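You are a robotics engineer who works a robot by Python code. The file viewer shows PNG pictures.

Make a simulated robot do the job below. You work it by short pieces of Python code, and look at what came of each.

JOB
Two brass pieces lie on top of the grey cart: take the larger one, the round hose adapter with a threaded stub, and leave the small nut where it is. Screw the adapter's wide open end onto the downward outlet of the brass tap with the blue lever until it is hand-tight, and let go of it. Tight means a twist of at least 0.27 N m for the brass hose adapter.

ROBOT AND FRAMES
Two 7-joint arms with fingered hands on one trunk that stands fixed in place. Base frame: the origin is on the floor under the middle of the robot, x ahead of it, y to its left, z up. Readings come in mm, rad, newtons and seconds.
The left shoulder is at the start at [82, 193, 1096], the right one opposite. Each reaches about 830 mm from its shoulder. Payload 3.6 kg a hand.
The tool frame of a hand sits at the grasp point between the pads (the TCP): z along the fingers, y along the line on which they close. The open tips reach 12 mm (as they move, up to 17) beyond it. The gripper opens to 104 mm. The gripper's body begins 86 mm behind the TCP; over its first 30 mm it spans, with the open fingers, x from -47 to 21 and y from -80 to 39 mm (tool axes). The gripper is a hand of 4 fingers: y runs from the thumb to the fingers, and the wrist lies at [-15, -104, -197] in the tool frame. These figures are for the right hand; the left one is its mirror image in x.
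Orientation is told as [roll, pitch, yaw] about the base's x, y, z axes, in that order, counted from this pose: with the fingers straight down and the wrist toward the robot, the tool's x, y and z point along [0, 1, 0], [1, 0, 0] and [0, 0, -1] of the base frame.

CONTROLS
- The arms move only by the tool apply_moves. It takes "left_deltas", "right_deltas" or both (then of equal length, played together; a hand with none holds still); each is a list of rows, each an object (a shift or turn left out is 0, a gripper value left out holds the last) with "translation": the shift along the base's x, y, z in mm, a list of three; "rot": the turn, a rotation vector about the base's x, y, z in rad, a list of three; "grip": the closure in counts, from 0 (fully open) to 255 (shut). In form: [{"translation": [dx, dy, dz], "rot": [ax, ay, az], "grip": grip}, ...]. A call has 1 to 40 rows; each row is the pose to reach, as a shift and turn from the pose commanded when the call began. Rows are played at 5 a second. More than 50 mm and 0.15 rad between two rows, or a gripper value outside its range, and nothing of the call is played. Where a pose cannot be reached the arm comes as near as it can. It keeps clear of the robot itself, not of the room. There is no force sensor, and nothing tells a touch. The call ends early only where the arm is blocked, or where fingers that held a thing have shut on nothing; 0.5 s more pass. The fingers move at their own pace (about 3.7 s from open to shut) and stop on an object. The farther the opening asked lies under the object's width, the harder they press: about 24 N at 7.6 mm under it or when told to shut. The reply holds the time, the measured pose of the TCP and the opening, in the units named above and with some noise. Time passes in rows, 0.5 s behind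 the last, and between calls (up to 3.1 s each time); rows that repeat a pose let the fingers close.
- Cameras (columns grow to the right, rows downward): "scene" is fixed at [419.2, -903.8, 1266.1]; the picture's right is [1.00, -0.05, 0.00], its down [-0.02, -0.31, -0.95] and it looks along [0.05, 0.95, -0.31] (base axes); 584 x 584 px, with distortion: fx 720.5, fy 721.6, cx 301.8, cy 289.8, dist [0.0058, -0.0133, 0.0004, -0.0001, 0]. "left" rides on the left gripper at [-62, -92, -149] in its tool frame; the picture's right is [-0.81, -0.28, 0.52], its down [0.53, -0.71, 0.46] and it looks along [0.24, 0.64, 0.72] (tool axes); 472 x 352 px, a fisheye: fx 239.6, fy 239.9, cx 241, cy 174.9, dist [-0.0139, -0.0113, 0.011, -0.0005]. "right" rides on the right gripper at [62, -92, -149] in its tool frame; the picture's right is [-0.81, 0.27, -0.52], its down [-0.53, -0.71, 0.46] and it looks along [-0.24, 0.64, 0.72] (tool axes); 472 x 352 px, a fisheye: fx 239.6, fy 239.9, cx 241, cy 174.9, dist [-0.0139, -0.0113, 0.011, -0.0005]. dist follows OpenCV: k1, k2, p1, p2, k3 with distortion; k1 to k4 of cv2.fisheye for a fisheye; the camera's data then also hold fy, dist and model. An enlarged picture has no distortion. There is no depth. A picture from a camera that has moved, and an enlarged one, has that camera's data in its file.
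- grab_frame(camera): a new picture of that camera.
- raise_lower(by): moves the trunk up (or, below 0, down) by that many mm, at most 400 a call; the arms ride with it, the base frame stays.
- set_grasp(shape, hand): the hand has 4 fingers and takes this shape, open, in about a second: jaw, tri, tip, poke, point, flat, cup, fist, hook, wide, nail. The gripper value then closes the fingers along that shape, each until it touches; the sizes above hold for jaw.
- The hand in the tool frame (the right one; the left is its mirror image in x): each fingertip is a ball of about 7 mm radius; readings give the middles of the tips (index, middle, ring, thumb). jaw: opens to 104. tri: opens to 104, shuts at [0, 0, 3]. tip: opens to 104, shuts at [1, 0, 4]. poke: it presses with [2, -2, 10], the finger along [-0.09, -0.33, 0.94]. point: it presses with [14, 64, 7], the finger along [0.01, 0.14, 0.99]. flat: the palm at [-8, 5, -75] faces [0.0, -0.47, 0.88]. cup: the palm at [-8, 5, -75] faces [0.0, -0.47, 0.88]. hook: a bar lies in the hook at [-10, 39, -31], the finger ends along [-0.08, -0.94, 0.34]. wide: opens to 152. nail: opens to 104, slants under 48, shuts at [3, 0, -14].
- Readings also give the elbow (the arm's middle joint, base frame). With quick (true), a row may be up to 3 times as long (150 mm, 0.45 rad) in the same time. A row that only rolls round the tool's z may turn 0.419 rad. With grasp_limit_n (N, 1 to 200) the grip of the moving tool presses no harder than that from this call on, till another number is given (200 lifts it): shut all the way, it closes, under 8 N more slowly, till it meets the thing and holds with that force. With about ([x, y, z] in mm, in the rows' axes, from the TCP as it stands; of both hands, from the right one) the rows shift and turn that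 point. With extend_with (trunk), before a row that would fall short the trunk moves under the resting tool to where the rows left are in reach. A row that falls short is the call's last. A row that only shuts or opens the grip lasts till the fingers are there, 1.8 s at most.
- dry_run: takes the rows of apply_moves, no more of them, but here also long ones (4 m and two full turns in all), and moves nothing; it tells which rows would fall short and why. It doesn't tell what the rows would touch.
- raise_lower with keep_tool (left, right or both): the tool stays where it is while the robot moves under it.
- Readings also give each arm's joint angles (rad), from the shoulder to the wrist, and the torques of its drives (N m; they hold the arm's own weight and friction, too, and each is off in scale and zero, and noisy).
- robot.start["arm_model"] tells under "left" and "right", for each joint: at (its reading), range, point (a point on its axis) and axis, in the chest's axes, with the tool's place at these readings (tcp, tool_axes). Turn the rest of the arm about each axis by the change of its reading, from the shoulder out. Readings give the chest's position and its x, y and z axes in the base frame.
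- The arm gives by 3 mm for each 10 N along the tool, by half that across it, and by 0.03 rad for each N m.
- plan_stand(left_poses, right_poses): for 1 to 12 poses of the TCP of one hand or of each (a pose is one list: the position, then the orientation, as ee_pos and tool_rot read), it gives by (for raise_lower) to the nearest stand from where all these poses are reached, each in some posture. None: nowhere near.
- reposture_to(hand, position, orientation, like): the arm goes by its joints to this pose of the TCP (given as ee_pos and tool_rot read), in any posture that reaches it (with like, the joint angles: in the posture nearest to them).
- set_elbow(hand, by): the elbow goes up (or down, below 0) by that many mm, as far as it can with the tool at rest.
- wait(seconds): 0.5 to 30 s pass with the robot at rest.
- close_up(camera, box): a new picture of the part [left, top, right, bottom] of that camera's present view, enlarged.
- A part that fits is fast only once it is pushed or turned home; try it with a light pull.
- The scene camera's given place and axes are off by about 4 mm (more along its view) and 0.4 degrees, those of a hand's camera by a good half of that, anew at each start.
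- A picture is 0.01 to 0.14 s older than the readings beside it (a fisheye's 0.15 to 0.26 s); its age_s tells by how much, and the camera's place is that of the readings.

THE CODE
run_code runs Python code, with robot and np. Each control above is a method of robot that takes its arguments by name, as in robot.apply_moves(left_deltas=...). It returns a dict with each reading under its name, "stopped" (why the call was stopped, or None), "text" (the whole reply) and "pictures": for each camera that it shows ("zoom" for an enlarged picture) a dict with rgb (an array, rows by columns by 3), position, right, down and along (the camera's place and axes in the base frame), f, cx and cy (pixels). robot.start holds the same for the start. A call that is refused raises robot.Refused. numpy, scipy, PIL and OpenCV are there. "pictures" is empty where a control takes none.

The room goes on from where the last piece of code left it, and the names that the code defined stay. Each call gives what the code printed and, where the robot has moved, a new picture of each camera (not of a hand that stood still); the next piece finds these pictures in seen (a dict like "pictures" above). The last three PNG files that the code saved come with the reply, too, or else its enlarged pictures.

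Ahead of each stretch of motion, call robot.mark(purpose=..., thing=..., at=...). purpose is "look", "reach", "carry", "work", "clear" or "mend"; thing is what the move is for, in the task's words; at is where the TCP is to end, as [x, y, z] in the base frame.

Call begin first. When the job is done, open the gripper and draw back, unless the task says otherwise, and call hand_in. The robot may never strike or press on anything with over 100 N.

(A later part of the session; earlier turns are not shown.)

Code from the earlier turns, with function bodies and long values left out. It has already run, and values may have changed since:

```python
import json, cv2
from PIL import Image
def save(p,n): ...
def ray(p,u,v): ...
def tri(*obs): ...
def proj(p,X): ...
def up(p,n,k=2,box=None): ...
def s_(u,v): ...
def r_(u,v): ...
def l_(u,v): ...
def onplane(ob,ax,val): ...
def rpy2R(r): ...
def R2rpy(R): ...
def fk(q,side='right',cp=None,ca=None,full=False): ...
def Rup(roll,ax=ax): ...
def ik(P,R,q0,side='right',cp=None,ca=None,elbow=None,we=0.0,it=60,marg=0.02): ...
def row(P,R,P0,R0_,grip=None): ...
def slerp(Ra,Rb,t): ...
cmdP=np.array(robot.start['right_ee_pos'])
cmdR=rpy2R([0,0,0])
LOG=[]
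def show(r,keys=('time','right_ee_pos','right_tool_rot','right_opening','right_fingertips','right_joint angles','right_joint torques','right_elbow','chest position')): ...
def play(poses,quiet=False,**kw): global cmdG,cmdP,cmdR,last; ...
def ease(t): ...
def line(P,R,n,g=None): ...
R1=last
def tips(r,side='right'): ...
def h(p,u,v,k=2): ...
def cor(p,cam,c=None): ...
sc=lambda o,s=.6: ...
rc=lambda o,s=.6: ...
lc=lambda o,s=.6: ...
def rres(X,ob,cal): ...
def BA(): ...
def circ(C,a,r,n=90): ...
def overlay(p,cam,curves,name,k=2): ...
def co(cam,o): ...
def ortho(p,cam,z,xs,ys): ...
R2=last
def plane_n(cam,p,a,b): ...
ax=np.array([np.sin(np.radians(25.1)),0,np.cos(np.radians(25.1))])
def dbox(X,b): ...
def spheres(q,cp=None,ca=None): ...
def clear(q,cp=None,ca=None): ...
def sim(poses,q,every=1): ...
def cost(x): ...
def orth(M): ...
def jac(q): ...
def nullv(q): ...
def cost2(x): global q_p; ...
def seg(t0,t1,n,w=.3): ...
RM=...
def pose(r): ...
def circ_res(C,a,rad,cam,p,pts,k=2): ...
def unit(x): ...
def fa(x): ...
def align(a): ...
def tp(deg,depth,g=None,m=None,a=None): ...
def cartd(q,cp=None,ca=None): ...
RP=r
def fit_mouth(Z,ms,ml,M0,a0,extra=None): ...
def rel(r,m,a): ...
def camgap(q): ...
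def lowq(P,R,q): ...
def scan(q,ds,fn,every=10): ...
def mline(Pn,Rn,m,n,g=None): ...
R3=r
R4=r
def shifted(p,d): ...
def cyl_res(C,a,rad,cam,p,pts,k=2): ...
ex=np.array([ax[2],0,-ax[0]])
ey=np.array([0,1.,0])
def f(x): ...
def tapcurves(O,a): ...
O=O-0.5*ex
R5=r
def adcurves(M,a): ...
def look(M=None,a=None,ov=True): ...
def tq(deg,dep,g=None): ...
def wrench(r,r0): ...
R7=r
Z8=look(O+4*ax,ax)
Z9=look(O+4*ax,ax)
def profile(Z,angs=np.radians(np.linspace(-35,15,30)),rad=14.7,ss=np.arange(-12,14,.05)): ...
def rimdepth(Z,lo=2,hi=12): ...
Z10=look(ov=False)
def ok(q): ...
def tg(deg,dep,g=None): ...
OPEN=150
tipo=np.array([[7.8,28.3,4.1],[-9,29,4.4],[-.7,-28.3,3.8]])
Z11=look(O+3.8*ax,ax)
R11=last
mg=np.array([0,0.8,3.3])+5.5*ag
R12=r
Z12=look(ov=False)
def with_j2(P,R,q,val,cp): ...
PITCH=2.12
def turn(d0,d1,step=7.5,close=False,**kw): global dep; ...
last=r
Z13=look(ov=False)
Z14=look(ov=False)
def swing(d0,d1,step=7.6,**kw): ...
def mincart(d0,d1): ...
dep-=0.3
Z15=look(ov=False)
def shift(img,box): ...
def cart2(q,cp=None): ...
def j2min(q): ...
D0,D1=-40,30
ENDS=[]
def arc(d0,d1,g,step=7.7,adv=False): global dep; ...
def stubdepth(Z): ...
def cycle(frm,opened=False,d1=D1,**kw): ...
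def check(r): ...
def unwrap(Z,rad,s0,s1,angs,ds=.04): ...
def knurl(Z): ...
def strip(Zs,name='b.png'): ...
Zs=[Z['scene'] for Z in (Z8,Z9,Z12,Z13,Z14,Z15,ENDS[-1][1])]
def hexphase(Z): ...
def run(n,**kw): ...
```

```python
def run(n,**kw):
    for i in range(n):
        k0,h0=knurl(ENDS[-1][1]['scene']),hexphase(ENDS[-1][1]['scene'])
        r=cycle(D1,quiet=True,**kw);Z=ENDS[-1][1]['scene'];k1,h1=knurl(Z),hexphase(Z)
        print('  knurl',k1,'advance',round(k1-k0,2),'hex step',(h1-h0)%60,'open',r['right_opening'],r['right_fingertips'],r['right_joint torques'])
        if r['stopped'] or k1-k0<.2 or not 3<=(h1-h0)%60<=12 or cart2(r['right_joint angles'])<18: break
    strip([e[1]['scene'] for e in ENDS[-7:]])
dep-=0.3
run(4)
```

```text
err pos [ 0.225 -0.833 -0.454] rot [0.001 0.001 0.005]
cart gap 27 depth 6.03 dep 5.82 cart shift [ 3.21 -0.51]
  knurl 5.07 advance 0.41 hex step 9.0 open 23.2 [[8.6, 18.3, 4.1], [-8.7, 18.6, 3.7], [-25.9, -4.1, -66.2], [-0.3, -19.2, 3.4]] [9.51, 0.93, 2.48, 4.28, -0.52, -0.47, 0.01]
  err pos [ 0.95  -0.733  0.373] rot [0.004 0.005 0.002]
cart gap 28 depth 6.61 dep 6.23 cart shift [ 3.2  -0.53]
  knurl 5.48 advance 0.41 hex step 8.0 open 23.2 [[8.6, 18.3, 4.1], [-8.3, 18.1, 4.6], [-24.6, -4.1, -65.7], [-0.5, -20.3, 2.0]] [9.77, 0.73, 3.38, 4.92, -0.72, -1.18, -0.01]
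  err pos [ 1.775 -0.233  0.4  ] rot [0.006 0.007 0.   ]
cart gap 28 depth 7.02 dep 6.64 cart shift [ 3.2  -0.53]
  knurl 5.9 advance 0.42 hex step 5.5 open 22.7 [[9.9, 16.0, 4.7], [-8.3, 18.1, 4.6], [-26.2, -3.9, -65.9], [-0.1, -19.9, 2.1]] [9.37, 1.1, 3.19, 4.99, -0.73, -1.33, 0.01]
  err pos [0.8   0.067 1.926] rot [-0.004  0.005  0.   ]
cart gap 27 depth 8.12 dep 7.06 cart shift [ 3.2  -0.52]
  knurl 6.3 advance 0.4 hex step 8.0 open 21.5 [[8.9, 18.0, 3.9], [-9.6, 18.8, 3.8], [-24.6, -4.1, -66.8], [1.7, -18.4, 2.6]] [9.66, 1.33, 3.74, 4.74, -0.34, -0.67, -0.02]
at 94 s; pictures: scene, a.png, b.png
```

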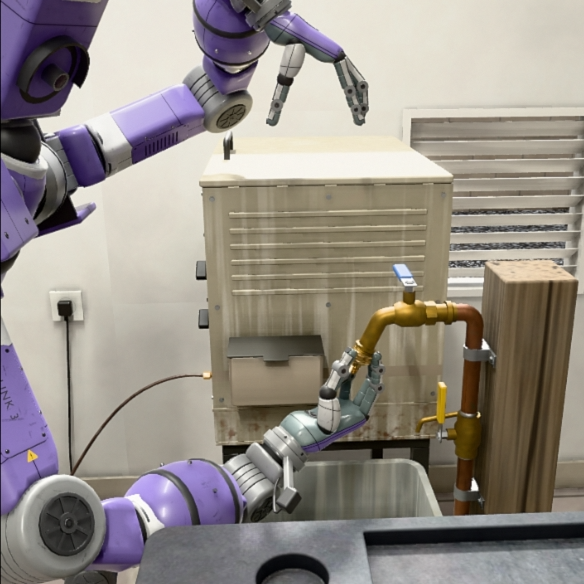

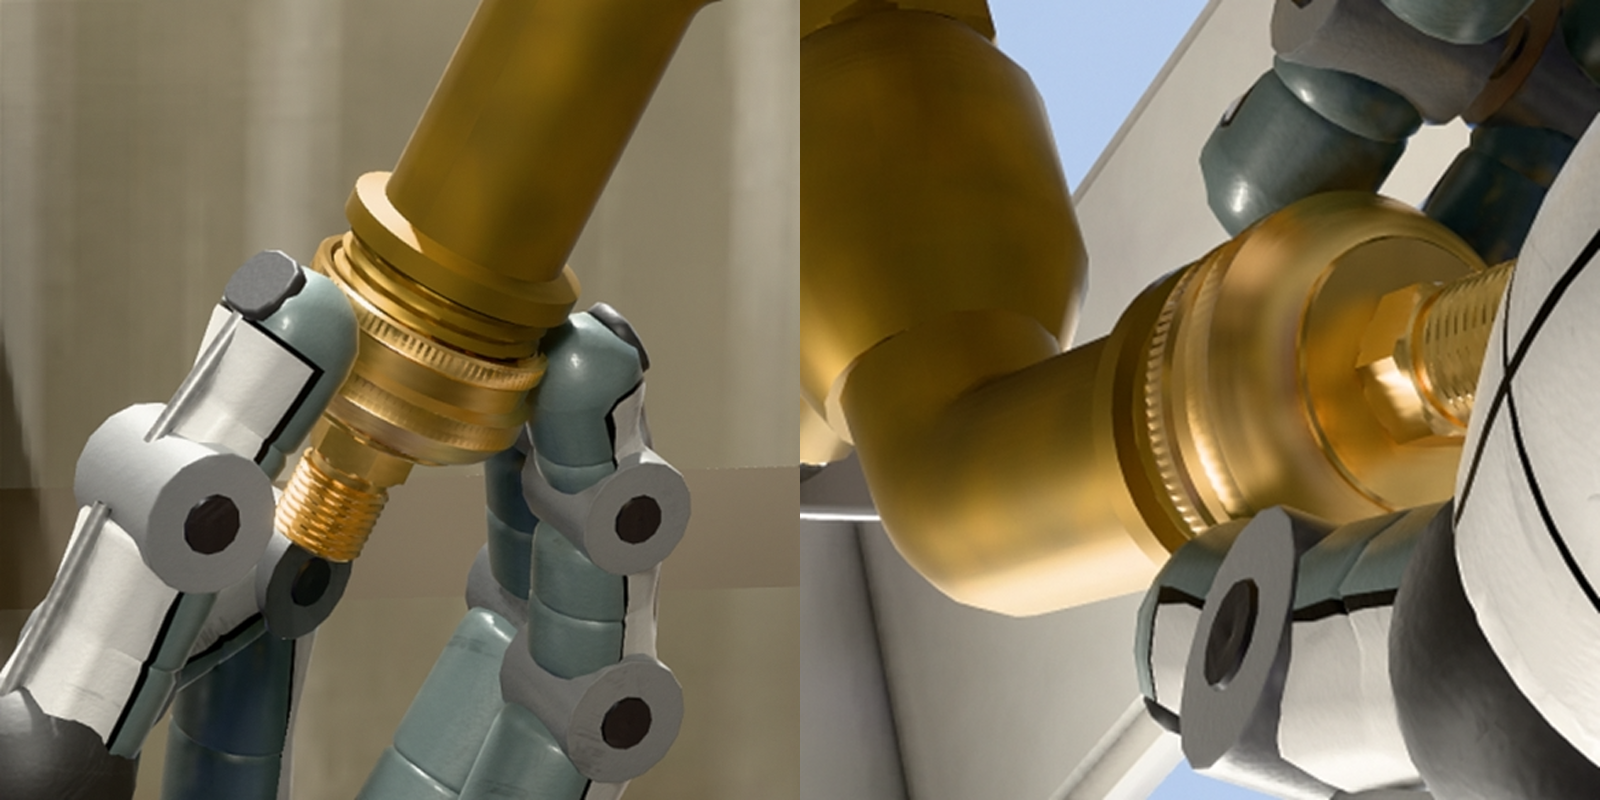

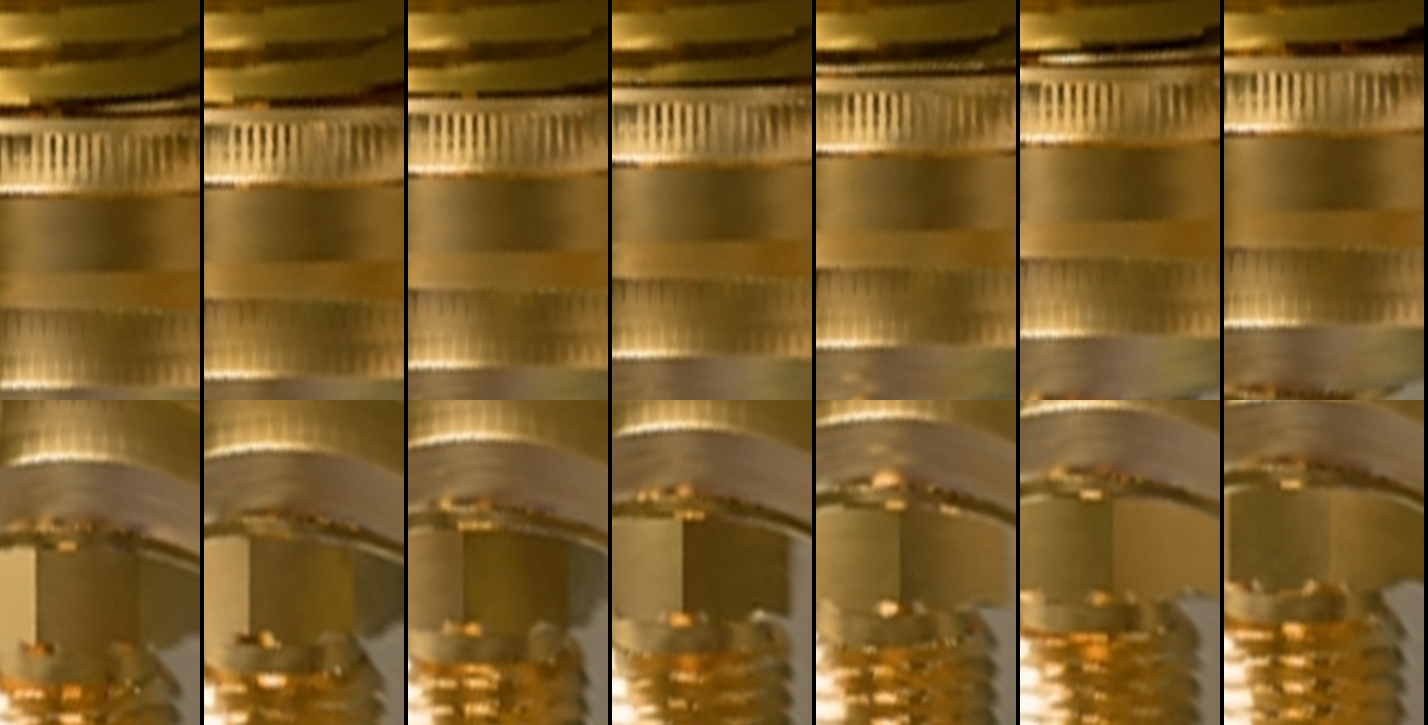

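```python
dep-=0.4
run(3,grasp_limit_n=200)
```

```text
err pos [1.295 0.067 1.415] rot [0.    0.003 0.002]
cart gap 27 depth 8.35 dep 7.07 cart shift [ 3.2  -0.52]
  knurl 6.74 advance 0.44 hex step 8.5 open 18.9 [[9.1, 17.0, 4.1], [-8.9, 18.5, 4.5], [-24.6, -4.1, -66.8], [0.4, -18.8, 3.1]] [9.01, 1.35, 3.48, 3.6, -0.09, -0.86, 0.11]
  err pos [ 2.02  -1.033  0.642] rot [-0.001  0.002 -0.001]
cart gap 27 depth 8.17 dep 7.48 cart shift [ 3.21 -0.53]
  knurl 7.15 advance 0.41 hex step 7.0 open 20.1 [[8.5, 16.8, 4.0], [-9.5, 18.4, 4.7], [-26.6, -3.0, -65.6], [-1.1, -19.9, 2.3]] [8.64, 0.29, 2.4, 4.06, -0.58, -0.77, 0.04]
  err pos [ 2.145 -1.033  0.469] rot [-0.003  0.005 -0.004]
cart gap 27 depth 8.6 dep 7.89 cart shift [ 3.2  -0.52]
  knurl 7.52 advance 0.37 hex step 3.5 open 20.1 [[8.7, 15.8, 3.7], [-8.8, 18.1, 3.9], [-24.0, -4.3, -65.5], [-2.5, -18.8, 1.4]] [8.29, 0.38, 2.24, 4.27, -0.82, -0.62, -0.02]
at 116 s; pictures: scene, a.png, b.png
```

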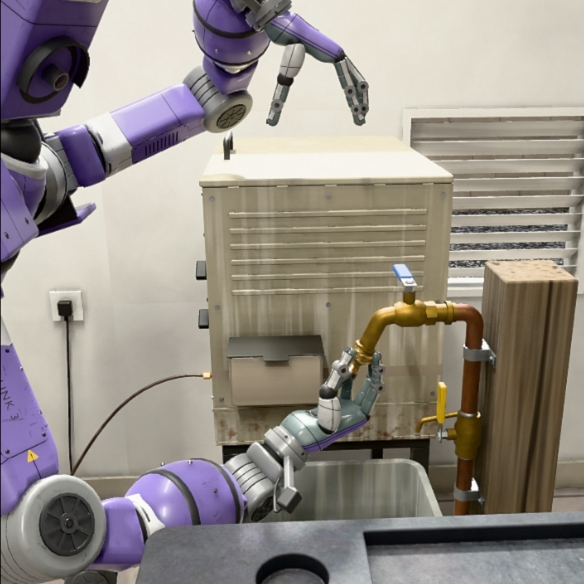

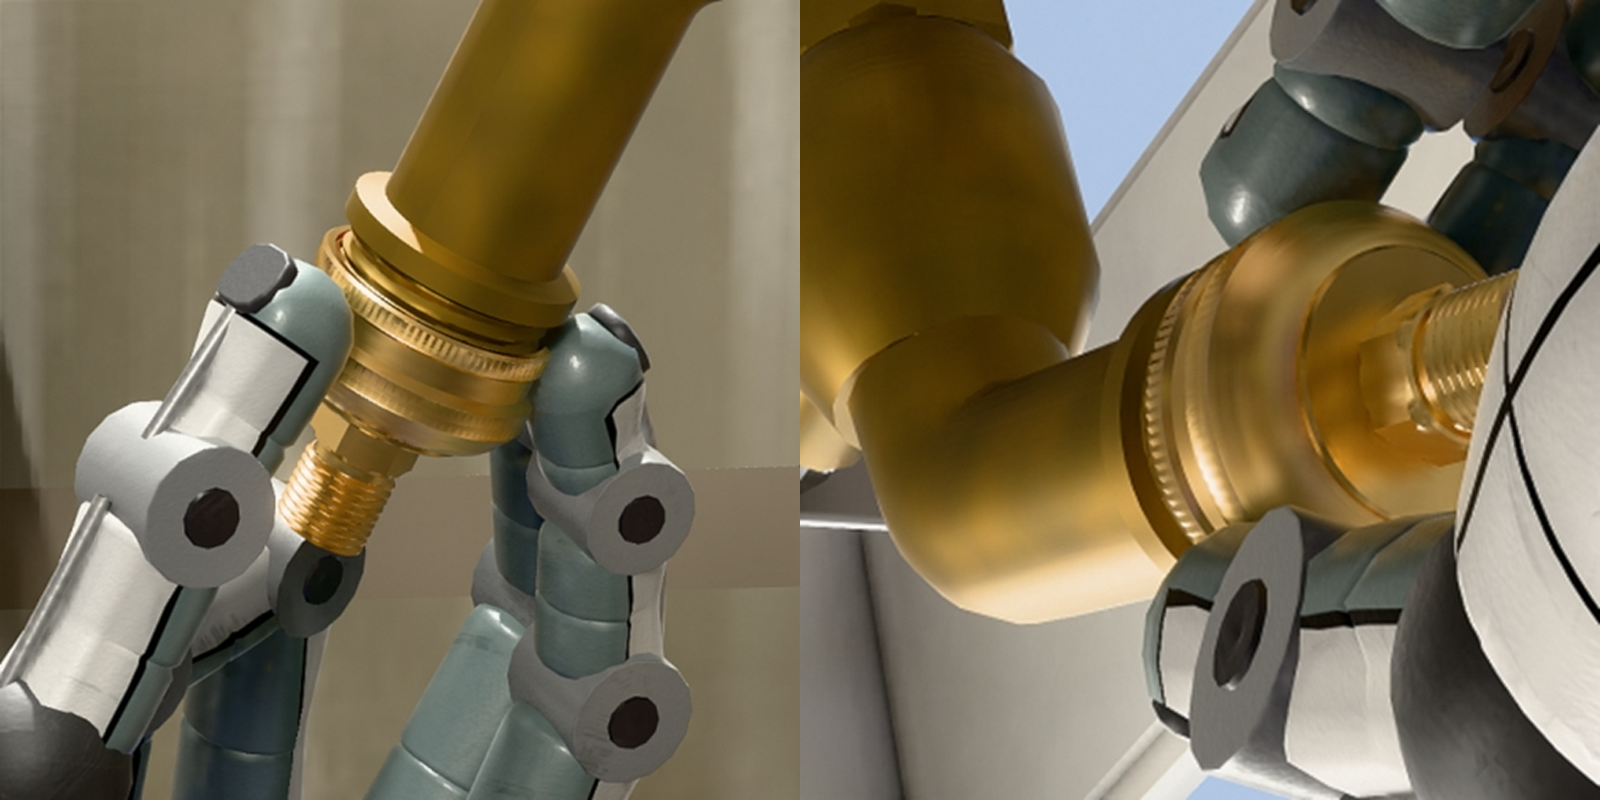

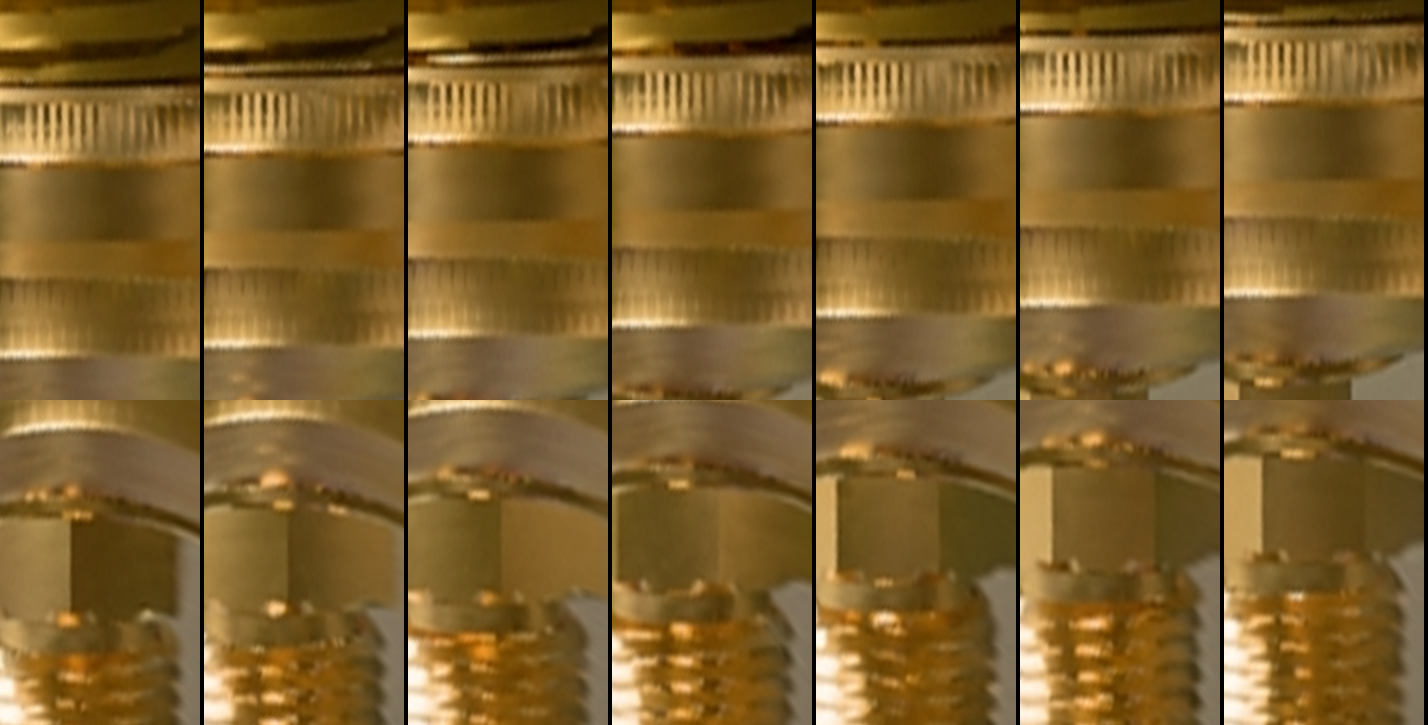

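```python
TB=np.mean([e[0]['right_joint torques'] for e in ENDS[:9]],0)
def twist(r,tb=None):
    p,R,pts,axs=fk(r['right_joint angles'],'right',r['chest position'],r['chest axes'],True)
    J=np.c_[np.cross(axs,O+3*ax-pts)/1000,axs]@np.kron(np.eye(2),np.stack([ex,ey,ax],1))
    w=1/np.array([.35,.35,.3,.25,.06,.06,.035]);pr=np.diag(1/np.array([5,5,5,.08,.08,2]))
    A=np.vstack([J*w[:,None],pr]);b=np.r_[(np.array(r['right_joint torques'])-(TB if tb is None else tb))*w,np.zeros(6)]
    return np.linalg.lstsq(A,b,rcond=None)[0]
def knurl(Z):
    ss,im=unwrap(Z,14.7,0,12.5,np.arange(-12,14,.2));g=im.astype(np.float32).mean(2)
    e=np.abs(g-cv2.blur(g,(19,1)))[:,10:-10].mean(1);e=cv2.GaussianBlur(e[None],(0,0),3)[0];w=np.clip(e-.35*e.max(),0,.3*e.max())
    return round(float((ss*w).sum()/w.sum()),2)
run(1)
for e in ENDS: print(twist(e[0]).round(2))
```

```text
err pos [ 5.47  -6.633 -1.005] rot [-0.001  0.011 -0.008]
cart gap 25 depth 13.59 dep 8.31 cart shift [ 3.21 -0.5 ]
  knurl 7.66 advance 0.13 hex step 49.5 open 9.8 [[9.6, 4.9, 1.3], [-10.0, 16.6, 4.5], [-25.3, -4.5, -65.3], [9.7, 1.4, -3.0]] [7.93, -3.32, -1.99, 8.7, -3.75, -0.92, -0.51]
[-0.64  1.28  0.39 -0.   -0.   -0.02]
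[ 1.1   0.48  0.9  -0.02 -0.   -0.01]
[-0.91 -0.78  0.58  0.07  0.03  0.01]
[ 1.25  1.21 -0.4  -0.03 -0.01  0.  ]
[-1.3  -0.35  0.52 -0.01 -0.02  0.02]
[-2.18 -1.07 -0.31 -0.02 -0.01  0.05]
[ 1.52  0.25  1.03 -0.03  0.03 -0.08]
[ 1.48 -1.44 -0.92  0.01 -0.01  0.  ]
[-0.3   0.39 -1.77  0.03 -0.01  0.03]
[-0.79  1.2  -2.17 -0.01 -0.02  0.02]
[-12.88   9.15  -3.36  -0.03  -0.02   0.14]
at 124 s; pictures: scene, right, a.png, b.png
```

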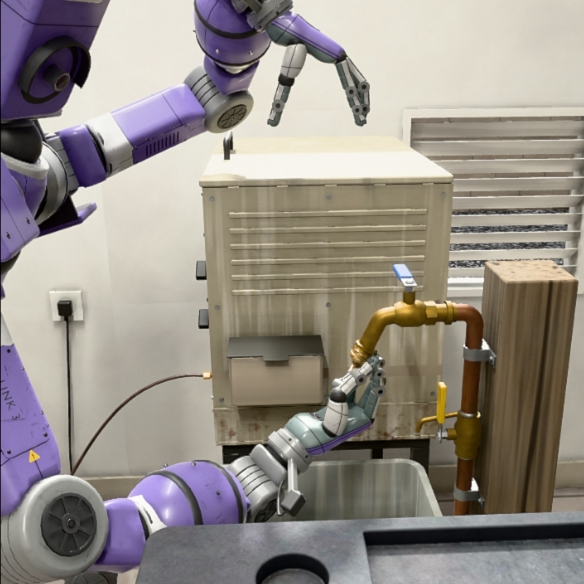

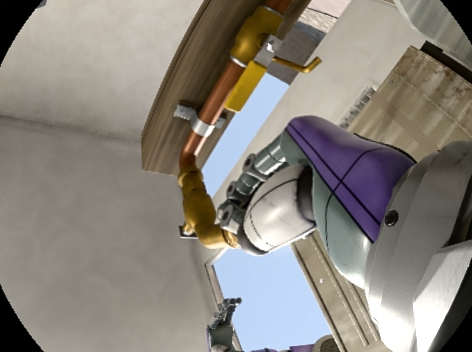

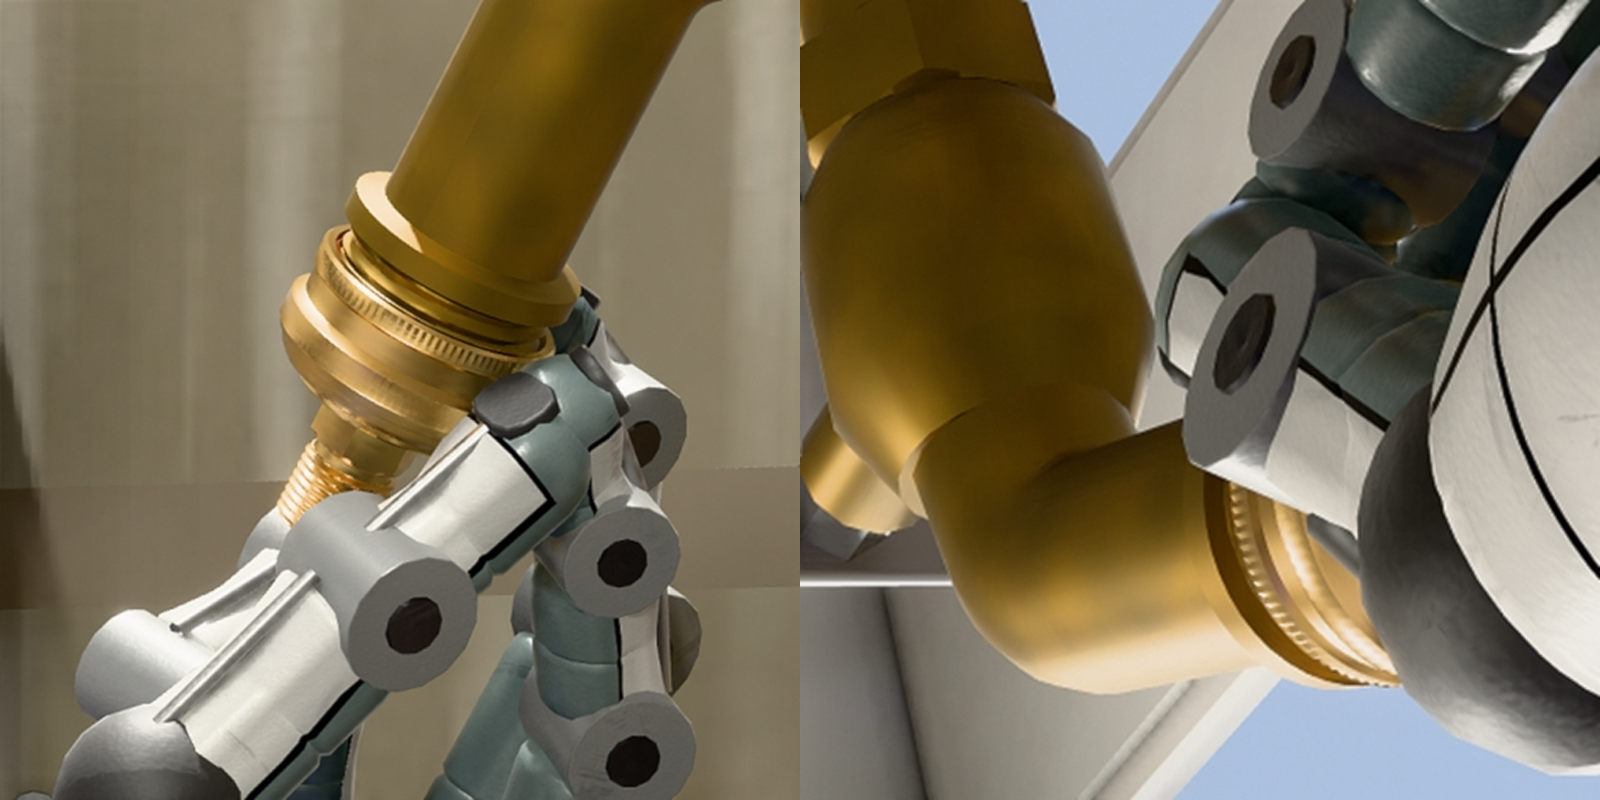

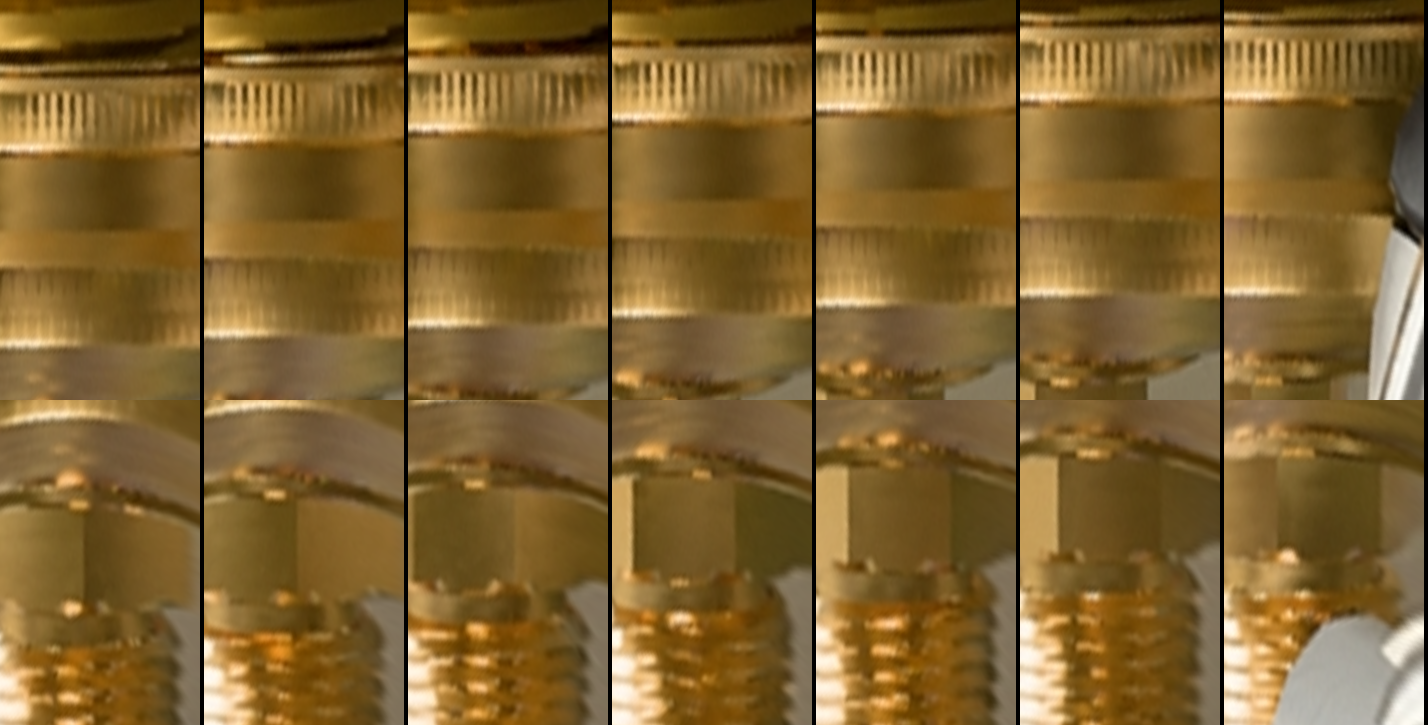

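```python
xt=cmdR[:,0];P_0=cmdP.copy()
ps=[(P_0+xt*7,cmdR,255),(P_0+xt*14-1*ax,cmdR,235),(P_0+xt*19-2*ax,cmdR,220),(P_0+xt*19-2*ax,cmdR,OPEN)]
robot.mark(purpose='mend',thing='brass hose adapter',at=[float(x) for x in ps[-1][0]])
r=play(ps);print(twist(r))
Z16=look(ov=False);print(knurl(Z16['scene']),hexphase(Z16['scene']),[hexphase(e[1]['scene']) for e in ENDS[-4:]])
strip([e[1]['scene'] for e in ENDS[-3:]]+[Z16['scene']])
```

```text
stopped: None
   time 125.4
   right_ee_pos [545.5, -68.0, 884.5]
   right_tool_rot [-3.056, 0.3, 0.557]
   right_opening 43.8
   right_fingertips [[9.3, 28.8, 3.8], [-9.1, 28.9, 4.6], [-25.6, -6.5, -55.6], [-0.4, -30.3, 3.0]]
   right_joint angles [0.946, 0.475, -1.038, 1.456, -2.206, -0.962, -0.319]
   right_joint torques [11.07, 0.42, 4.57, 4.33, -0.35, -0.75, -0.02]
   right_elbow [201.6, -314.3, 835.3]
   chest position [65.4, -0.5, 1106.0]
  err pos [ 0.066 -0.284  0.381] rot [-0.002  0.001  0.003]
[ 2.394  0.713  3.19  -0.034 -0.038 -0.066]
7.64 55.0 [12.0, 19.0, 22.5, 12.0]
at 125 s; pictures: scene, right, a.png, c.png, b.png
```

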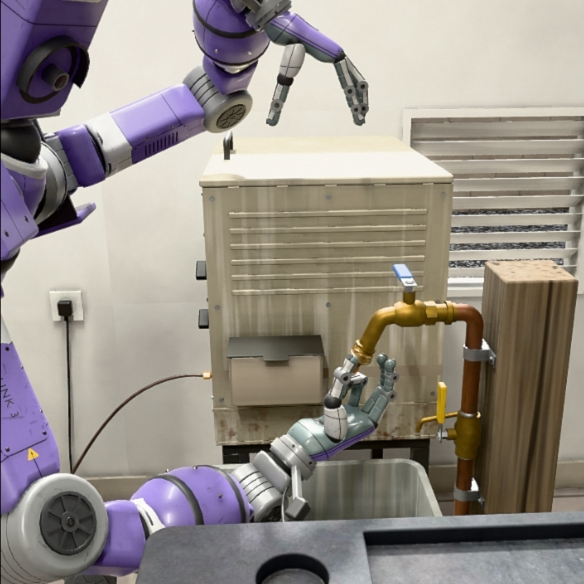

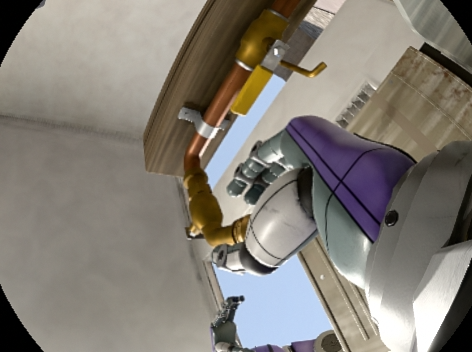

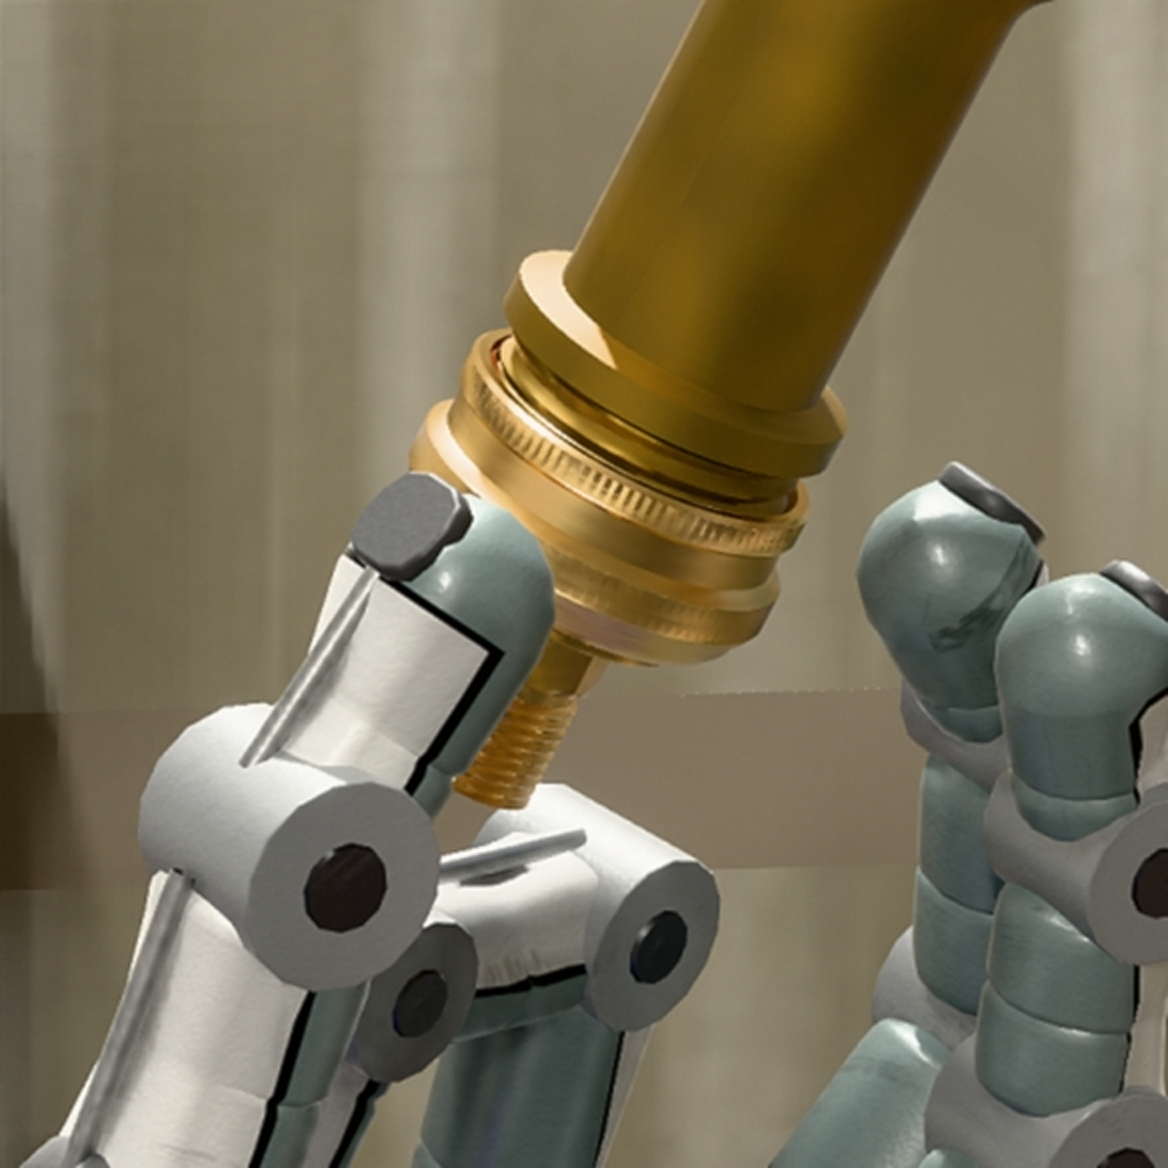

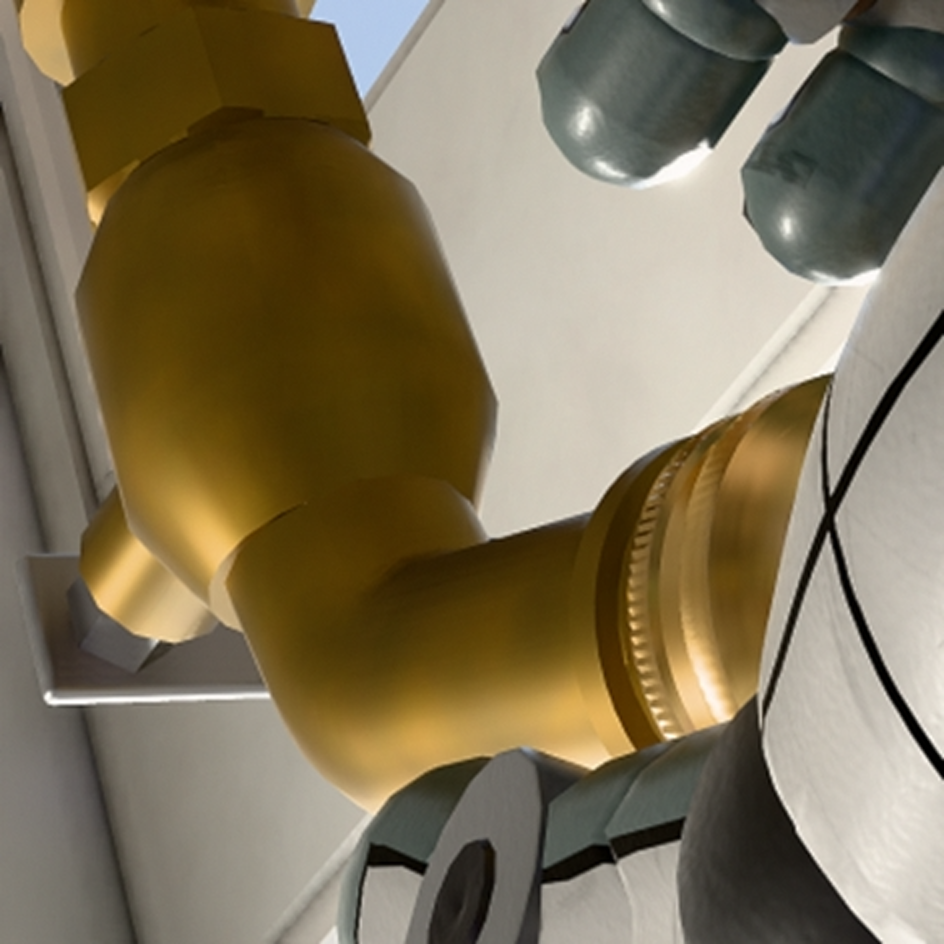

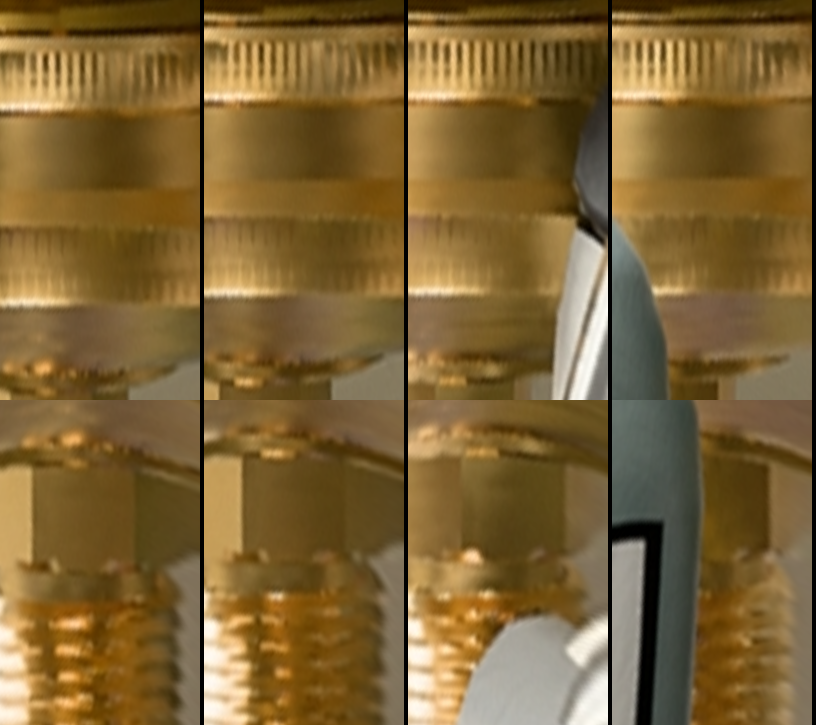

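```python
dep=8.0;mg=mg+np.array([1.5,0,0])
Pn,Rn,_=tg(10,dep)
ps=mline(Pn,Rn,mg,6,g=OPEN)
for P_,R_,g in ps:
    d=P_+tipo@R_.T-O;print(np.linalg.norm(d-np.outer(d@ax,ax),axis=1).round(1),end=' ')
robot.mark(purpose='work',thing='brass hose adapter',at=[float(x) for x in tg(28,dep)[0]])
r=play(ps+[(Pn,Rn,255)]);RB=r
SN=[(r,robot.close_up(camera='scene',box=[325,325,395,395])['pictures']['zoom'])]
# gravity model from unloaded or free-running readings
def greg(r):
    q=r['right_joint angles'];p,R,pts,axs=fk(q,'right',r['chest position'],r['chest axes'],True);z=np.array([0,0,9.81e-3]);cols=[]
    def col(X,upto): return np.array([np.cross(X-pts[i],z)@axs[i] if i<upto else 0 for i in range(7)])
    cols=[col(pts[5],7),col(pts[3],3),col(pts[5]-130*axs[4],4),col(pts[5]+40*axs[6],6)]+[col(pts[5]+100*R[:,k],7)-col(pts[5],7) for k in range(3)]
    return np.c_[np.array(cols).T,np.eye(7)]
free=[robot.start,R1,R2,RM,RP,R3,R4,R5,R7,R11,R12]+[l[2] for l in LOG if l[2]['right_opening']>40 and l[2]['time']>30]+[e[0] for e in ENDS[:7]]
W=1/np.array([.35,.35,.3,.25,.1,.1,.04]);A_=np.vstack([greg(x)*W[:,None] for x in free]);b_=np.concatenate([np.array(x['right_joint torques'])*W for x in free])
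th=np.linalg.lstsq(A_,b_,rcond=1e-6)[0];print('resid',((A_@th-b_).reshape(-1,7)/W).std(0))
tw=lambda r:twist(r,greg(r)@th)
print('free twists',np.array([tw(x)[5] for x in free[4:]]).round(2));print('gripped',tw(RB))
def snug(d0,d1):
    r=play([tg(d,dep,255) for d in np.linspace(d0,d1,4)[1:]]);Z=robot.close_up(camera='scene',box=[325,325,395,395])['pictures']['zoom'];SN.append((r,Z))
    print('wrench',tw(r));strip([ENDS[-1][1]['scene']]+[z for _,z in SN]);
    Zr=robot.close_up(camera='right',box=[185,182,260,257])['pictures']['zoom']
    Image.fromarray(np.hstack([cv2.resize(z['rgb'],(800,800),interpolation=cv2.INTER_CUBIC) for z in (Z,Zr)])).save('a.png')
snug(10,20)
```

```text
[36.3 29.  33.1] [34.6 29.1 30.7] [32.3 29.3 28.7] [29.9 29.5 28.4] [28.  29.7 29.2] [27.2 29.7 29.8] stopped: None
   time 128.6
   right_ee_pos [537.3, -49.1, 889.1]
   right_tool_rot [3.084, 0.356, 0.194]
   right_opening 22.3
   right_fingertips [[8.9, 17.8, 3.5], [-8.6, 17.4, 3.3], [-25.5, -7.2, -59.7], [0.2, -18.7, 1.9]]
   right_joint angles [0.81, 0.339, -0.888, 1.529, -2.126, -0.888, -0.81]
   right_joint torques [7.99, -0.51, 2.94, 5.63, -0.52, -0.67, -0.07]
   right_elbow [172.1, -276.1, 807.6]
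   chest position [65.5, -0.4, 1106.0]
  err pos [1.208 0.682 1.863] rot [-0.     0.004  0.003]
resid [0.567 0.464 0.455 0.252 0.129 0.205 0.036]
free twists [ 0.06  0.    0.05 -0.09  0.08  0.08 -0.06 -0.05 -0.06  0.02 -0.04  0.01
  0.02  0.05  0.04  0.05  0.08 -0.05]
gripped [-0.478 -0.412 -1.386  0.027  0.059 -0.104]
stopped: None
   time 129.7
   right_ee_pos [537.4, -50.6, 888.9]
   right_tool_rot [-3.124, 0.337, 0.366]
   right_opening 20.8
   right_fingertips [[9.1, 17.3, 3.8], [-10.4, 18.0, 4.0], [-25.9, -5.3, -65.9], [-1.6, -18.6, 2.0]]
   right_joint angles [0.862, 0.394, -0.955, 1.518, -2.15, -0.902, -0.611]
   right_joint torques [8.19, 0.41, 1.73, 4.82, -0.46, -0.06, 0.08]
   right_elbow [182.8, -289.1, 818.1]
   chest position [65.3, -0.5, 1106.1]
  err pos [ 1.443 -0.682  1.6  ] rot [-0.002  0.006 -0.009]
wrench [ 0.864  1.258 -3.03  -0.021  0.039  0.119]
at 130 s; pictures: scene, right, b.png, a.png
```

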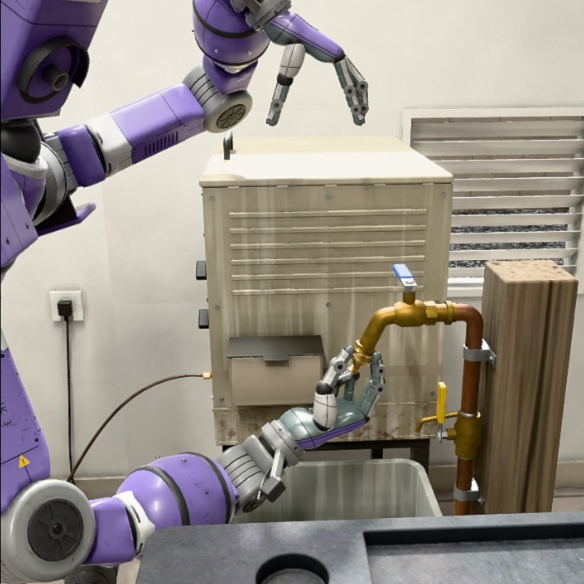

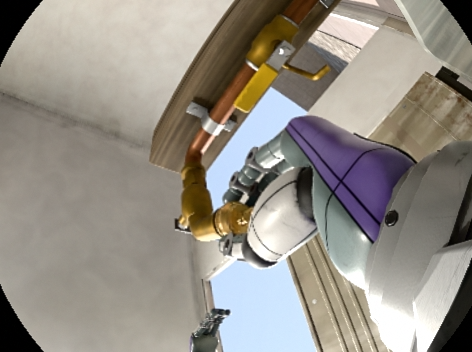

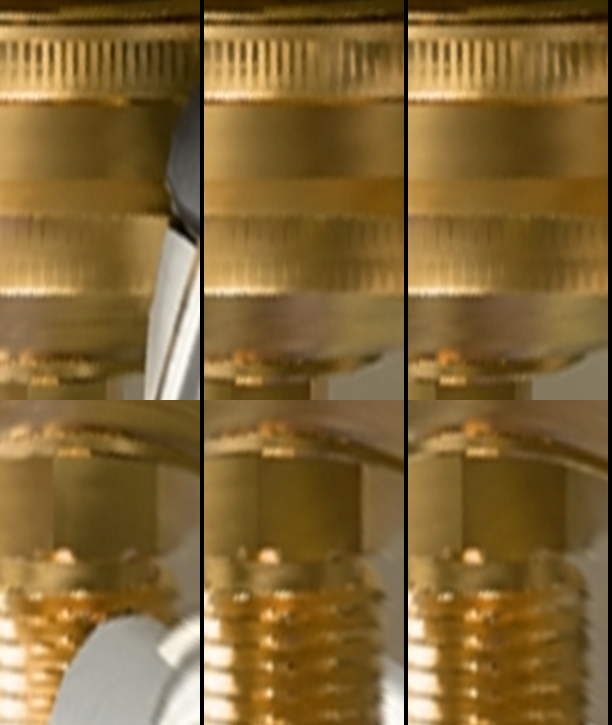

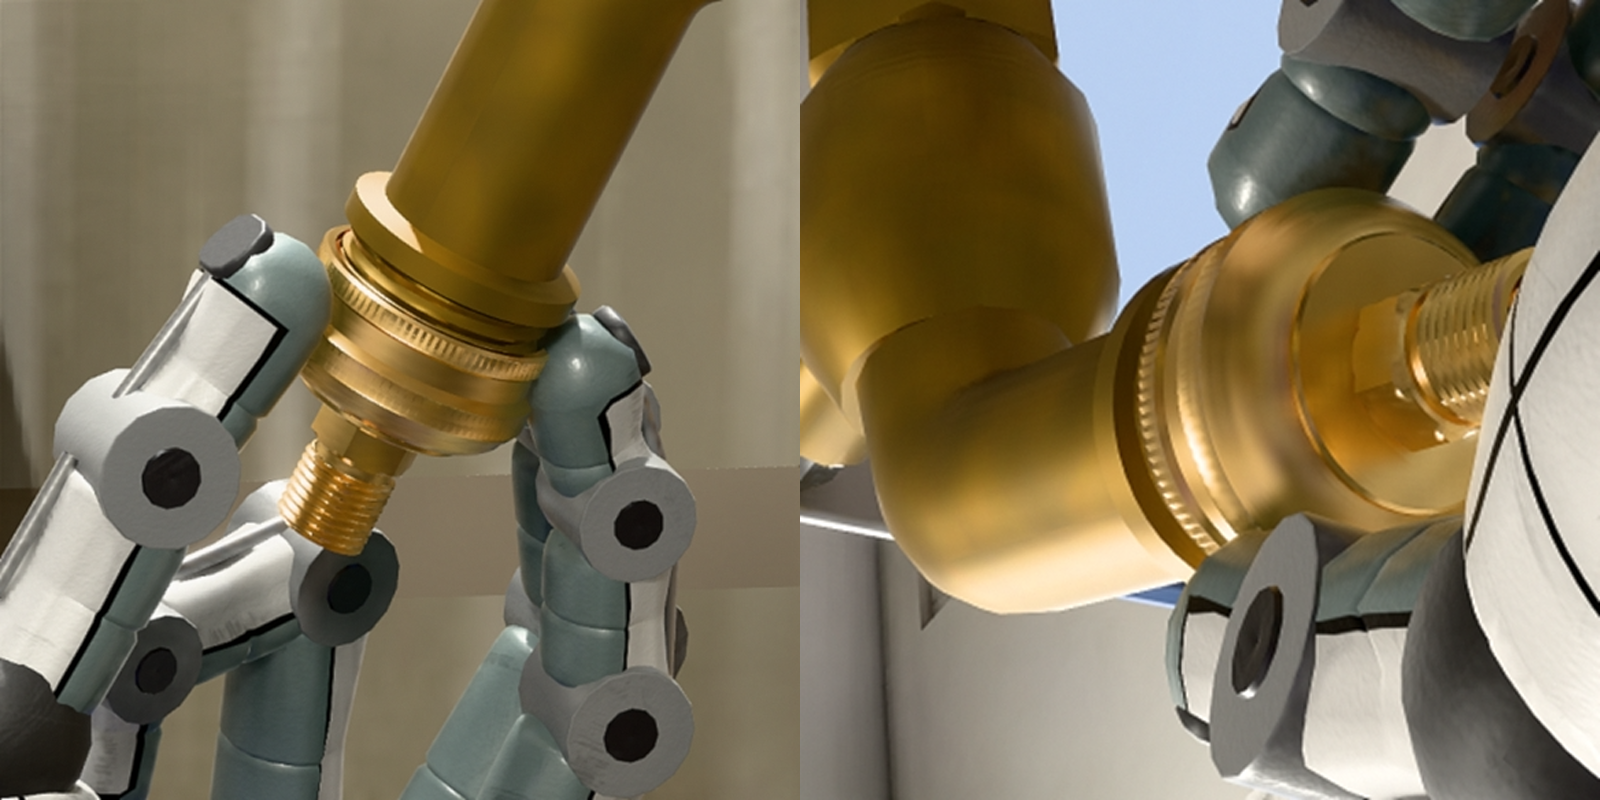

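```python
def twist(r,tb=None):
    p,R,pts,axs=fk(r['right_joint angles'],'right',r['chest position'],r['chest axes'],True)
    J=np.c_[np.cross(axs,O+3*ax-pts)/1000,axs]@np.kron(np.eye(2),np.stack([ex,ey,ax],1))
    w=1/np.array([.5,.45,.45,.25,.12,.2,.036]);pr=np.diag(1/np.array([8,8,8,.05,.05,5]))
    A=np.vstack([J*w[:,None],pr]);b=np.r_[(np.array(r['right_joint torques'])-(TB if tb is None else tb))*w,np.zeros(6)]
    return np.linalg.lstsq(A,b,rcond=None)[0]
snug(20,30)
print([round(tw(x)[5],2) for x in free[4:]]);print([round(tw(e[0])[5],2) for e in ENDS[7:]]);print([tw(x).round(2) for x,_ in SN],twist(last))
```

```text
stopped: None
   time 130.7
   right_ee_pos [538.1, -51.6, 888.3]
   right_tool_rot [-3.05, 0.304, 0.546]
   right_opening 20.7
   right_fingertips [[9.1, 17.5, 3.0], [-10.4, 18.0, 4.0], [-24.7, -3.5, -66.3], [-4.7, -18.1, 2.1]]
   right_joint angles [0.922, 0.445, -1.03, 1.494, -2.19, -0.937, -0.391]
   right_joint torques [8.63, -0.69, 1.71, 4.27, -0.88, -0.27, 0.15]
   right_elbow [198.1, -302.9, 823.9]
   chest position [65.5, -0.7, 1106.0]
  err pos [ 2.254 -1.523  0.948] rot [ 0.001  0.008 -0.01 ]
wrench [-0.339  2.292 -3.701  0.    -0.01   0.254]
[np.float64(0.06), np.float64(-0.03), np.float64(0.03), np.float64(-0.08), np.float64(0.07), np.float64(0.06), np.float64(-0.02), np.float64(-0.03), np.float64(-0.02), np.float64(0.04), np.float64(-0.04), np.float64(0.01), np.float64(0.01), np.float64(0.08), np.float64(0.02), np.float64(0.04), np.float64(0.07), np.float64(-0.05)]
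[np.float64(0.03), np.float64(0.07), np.float64(0.04), np.float64(0.16)]
[array([-1.03, -0.66, -1.28,  0.01,  0.02, -0.08]), array([ 0.35,  1.04, -2.99, -0.  ,  0.01,  0.12]), array([-0.34,  2.29, -3.7 ,  0.  , -0.01,  0.25])] [ 0.639  3.113 -1.743  0.003 -0.008  0.228]
at 131 s; pictures: scene, right, b.png, a.png
```

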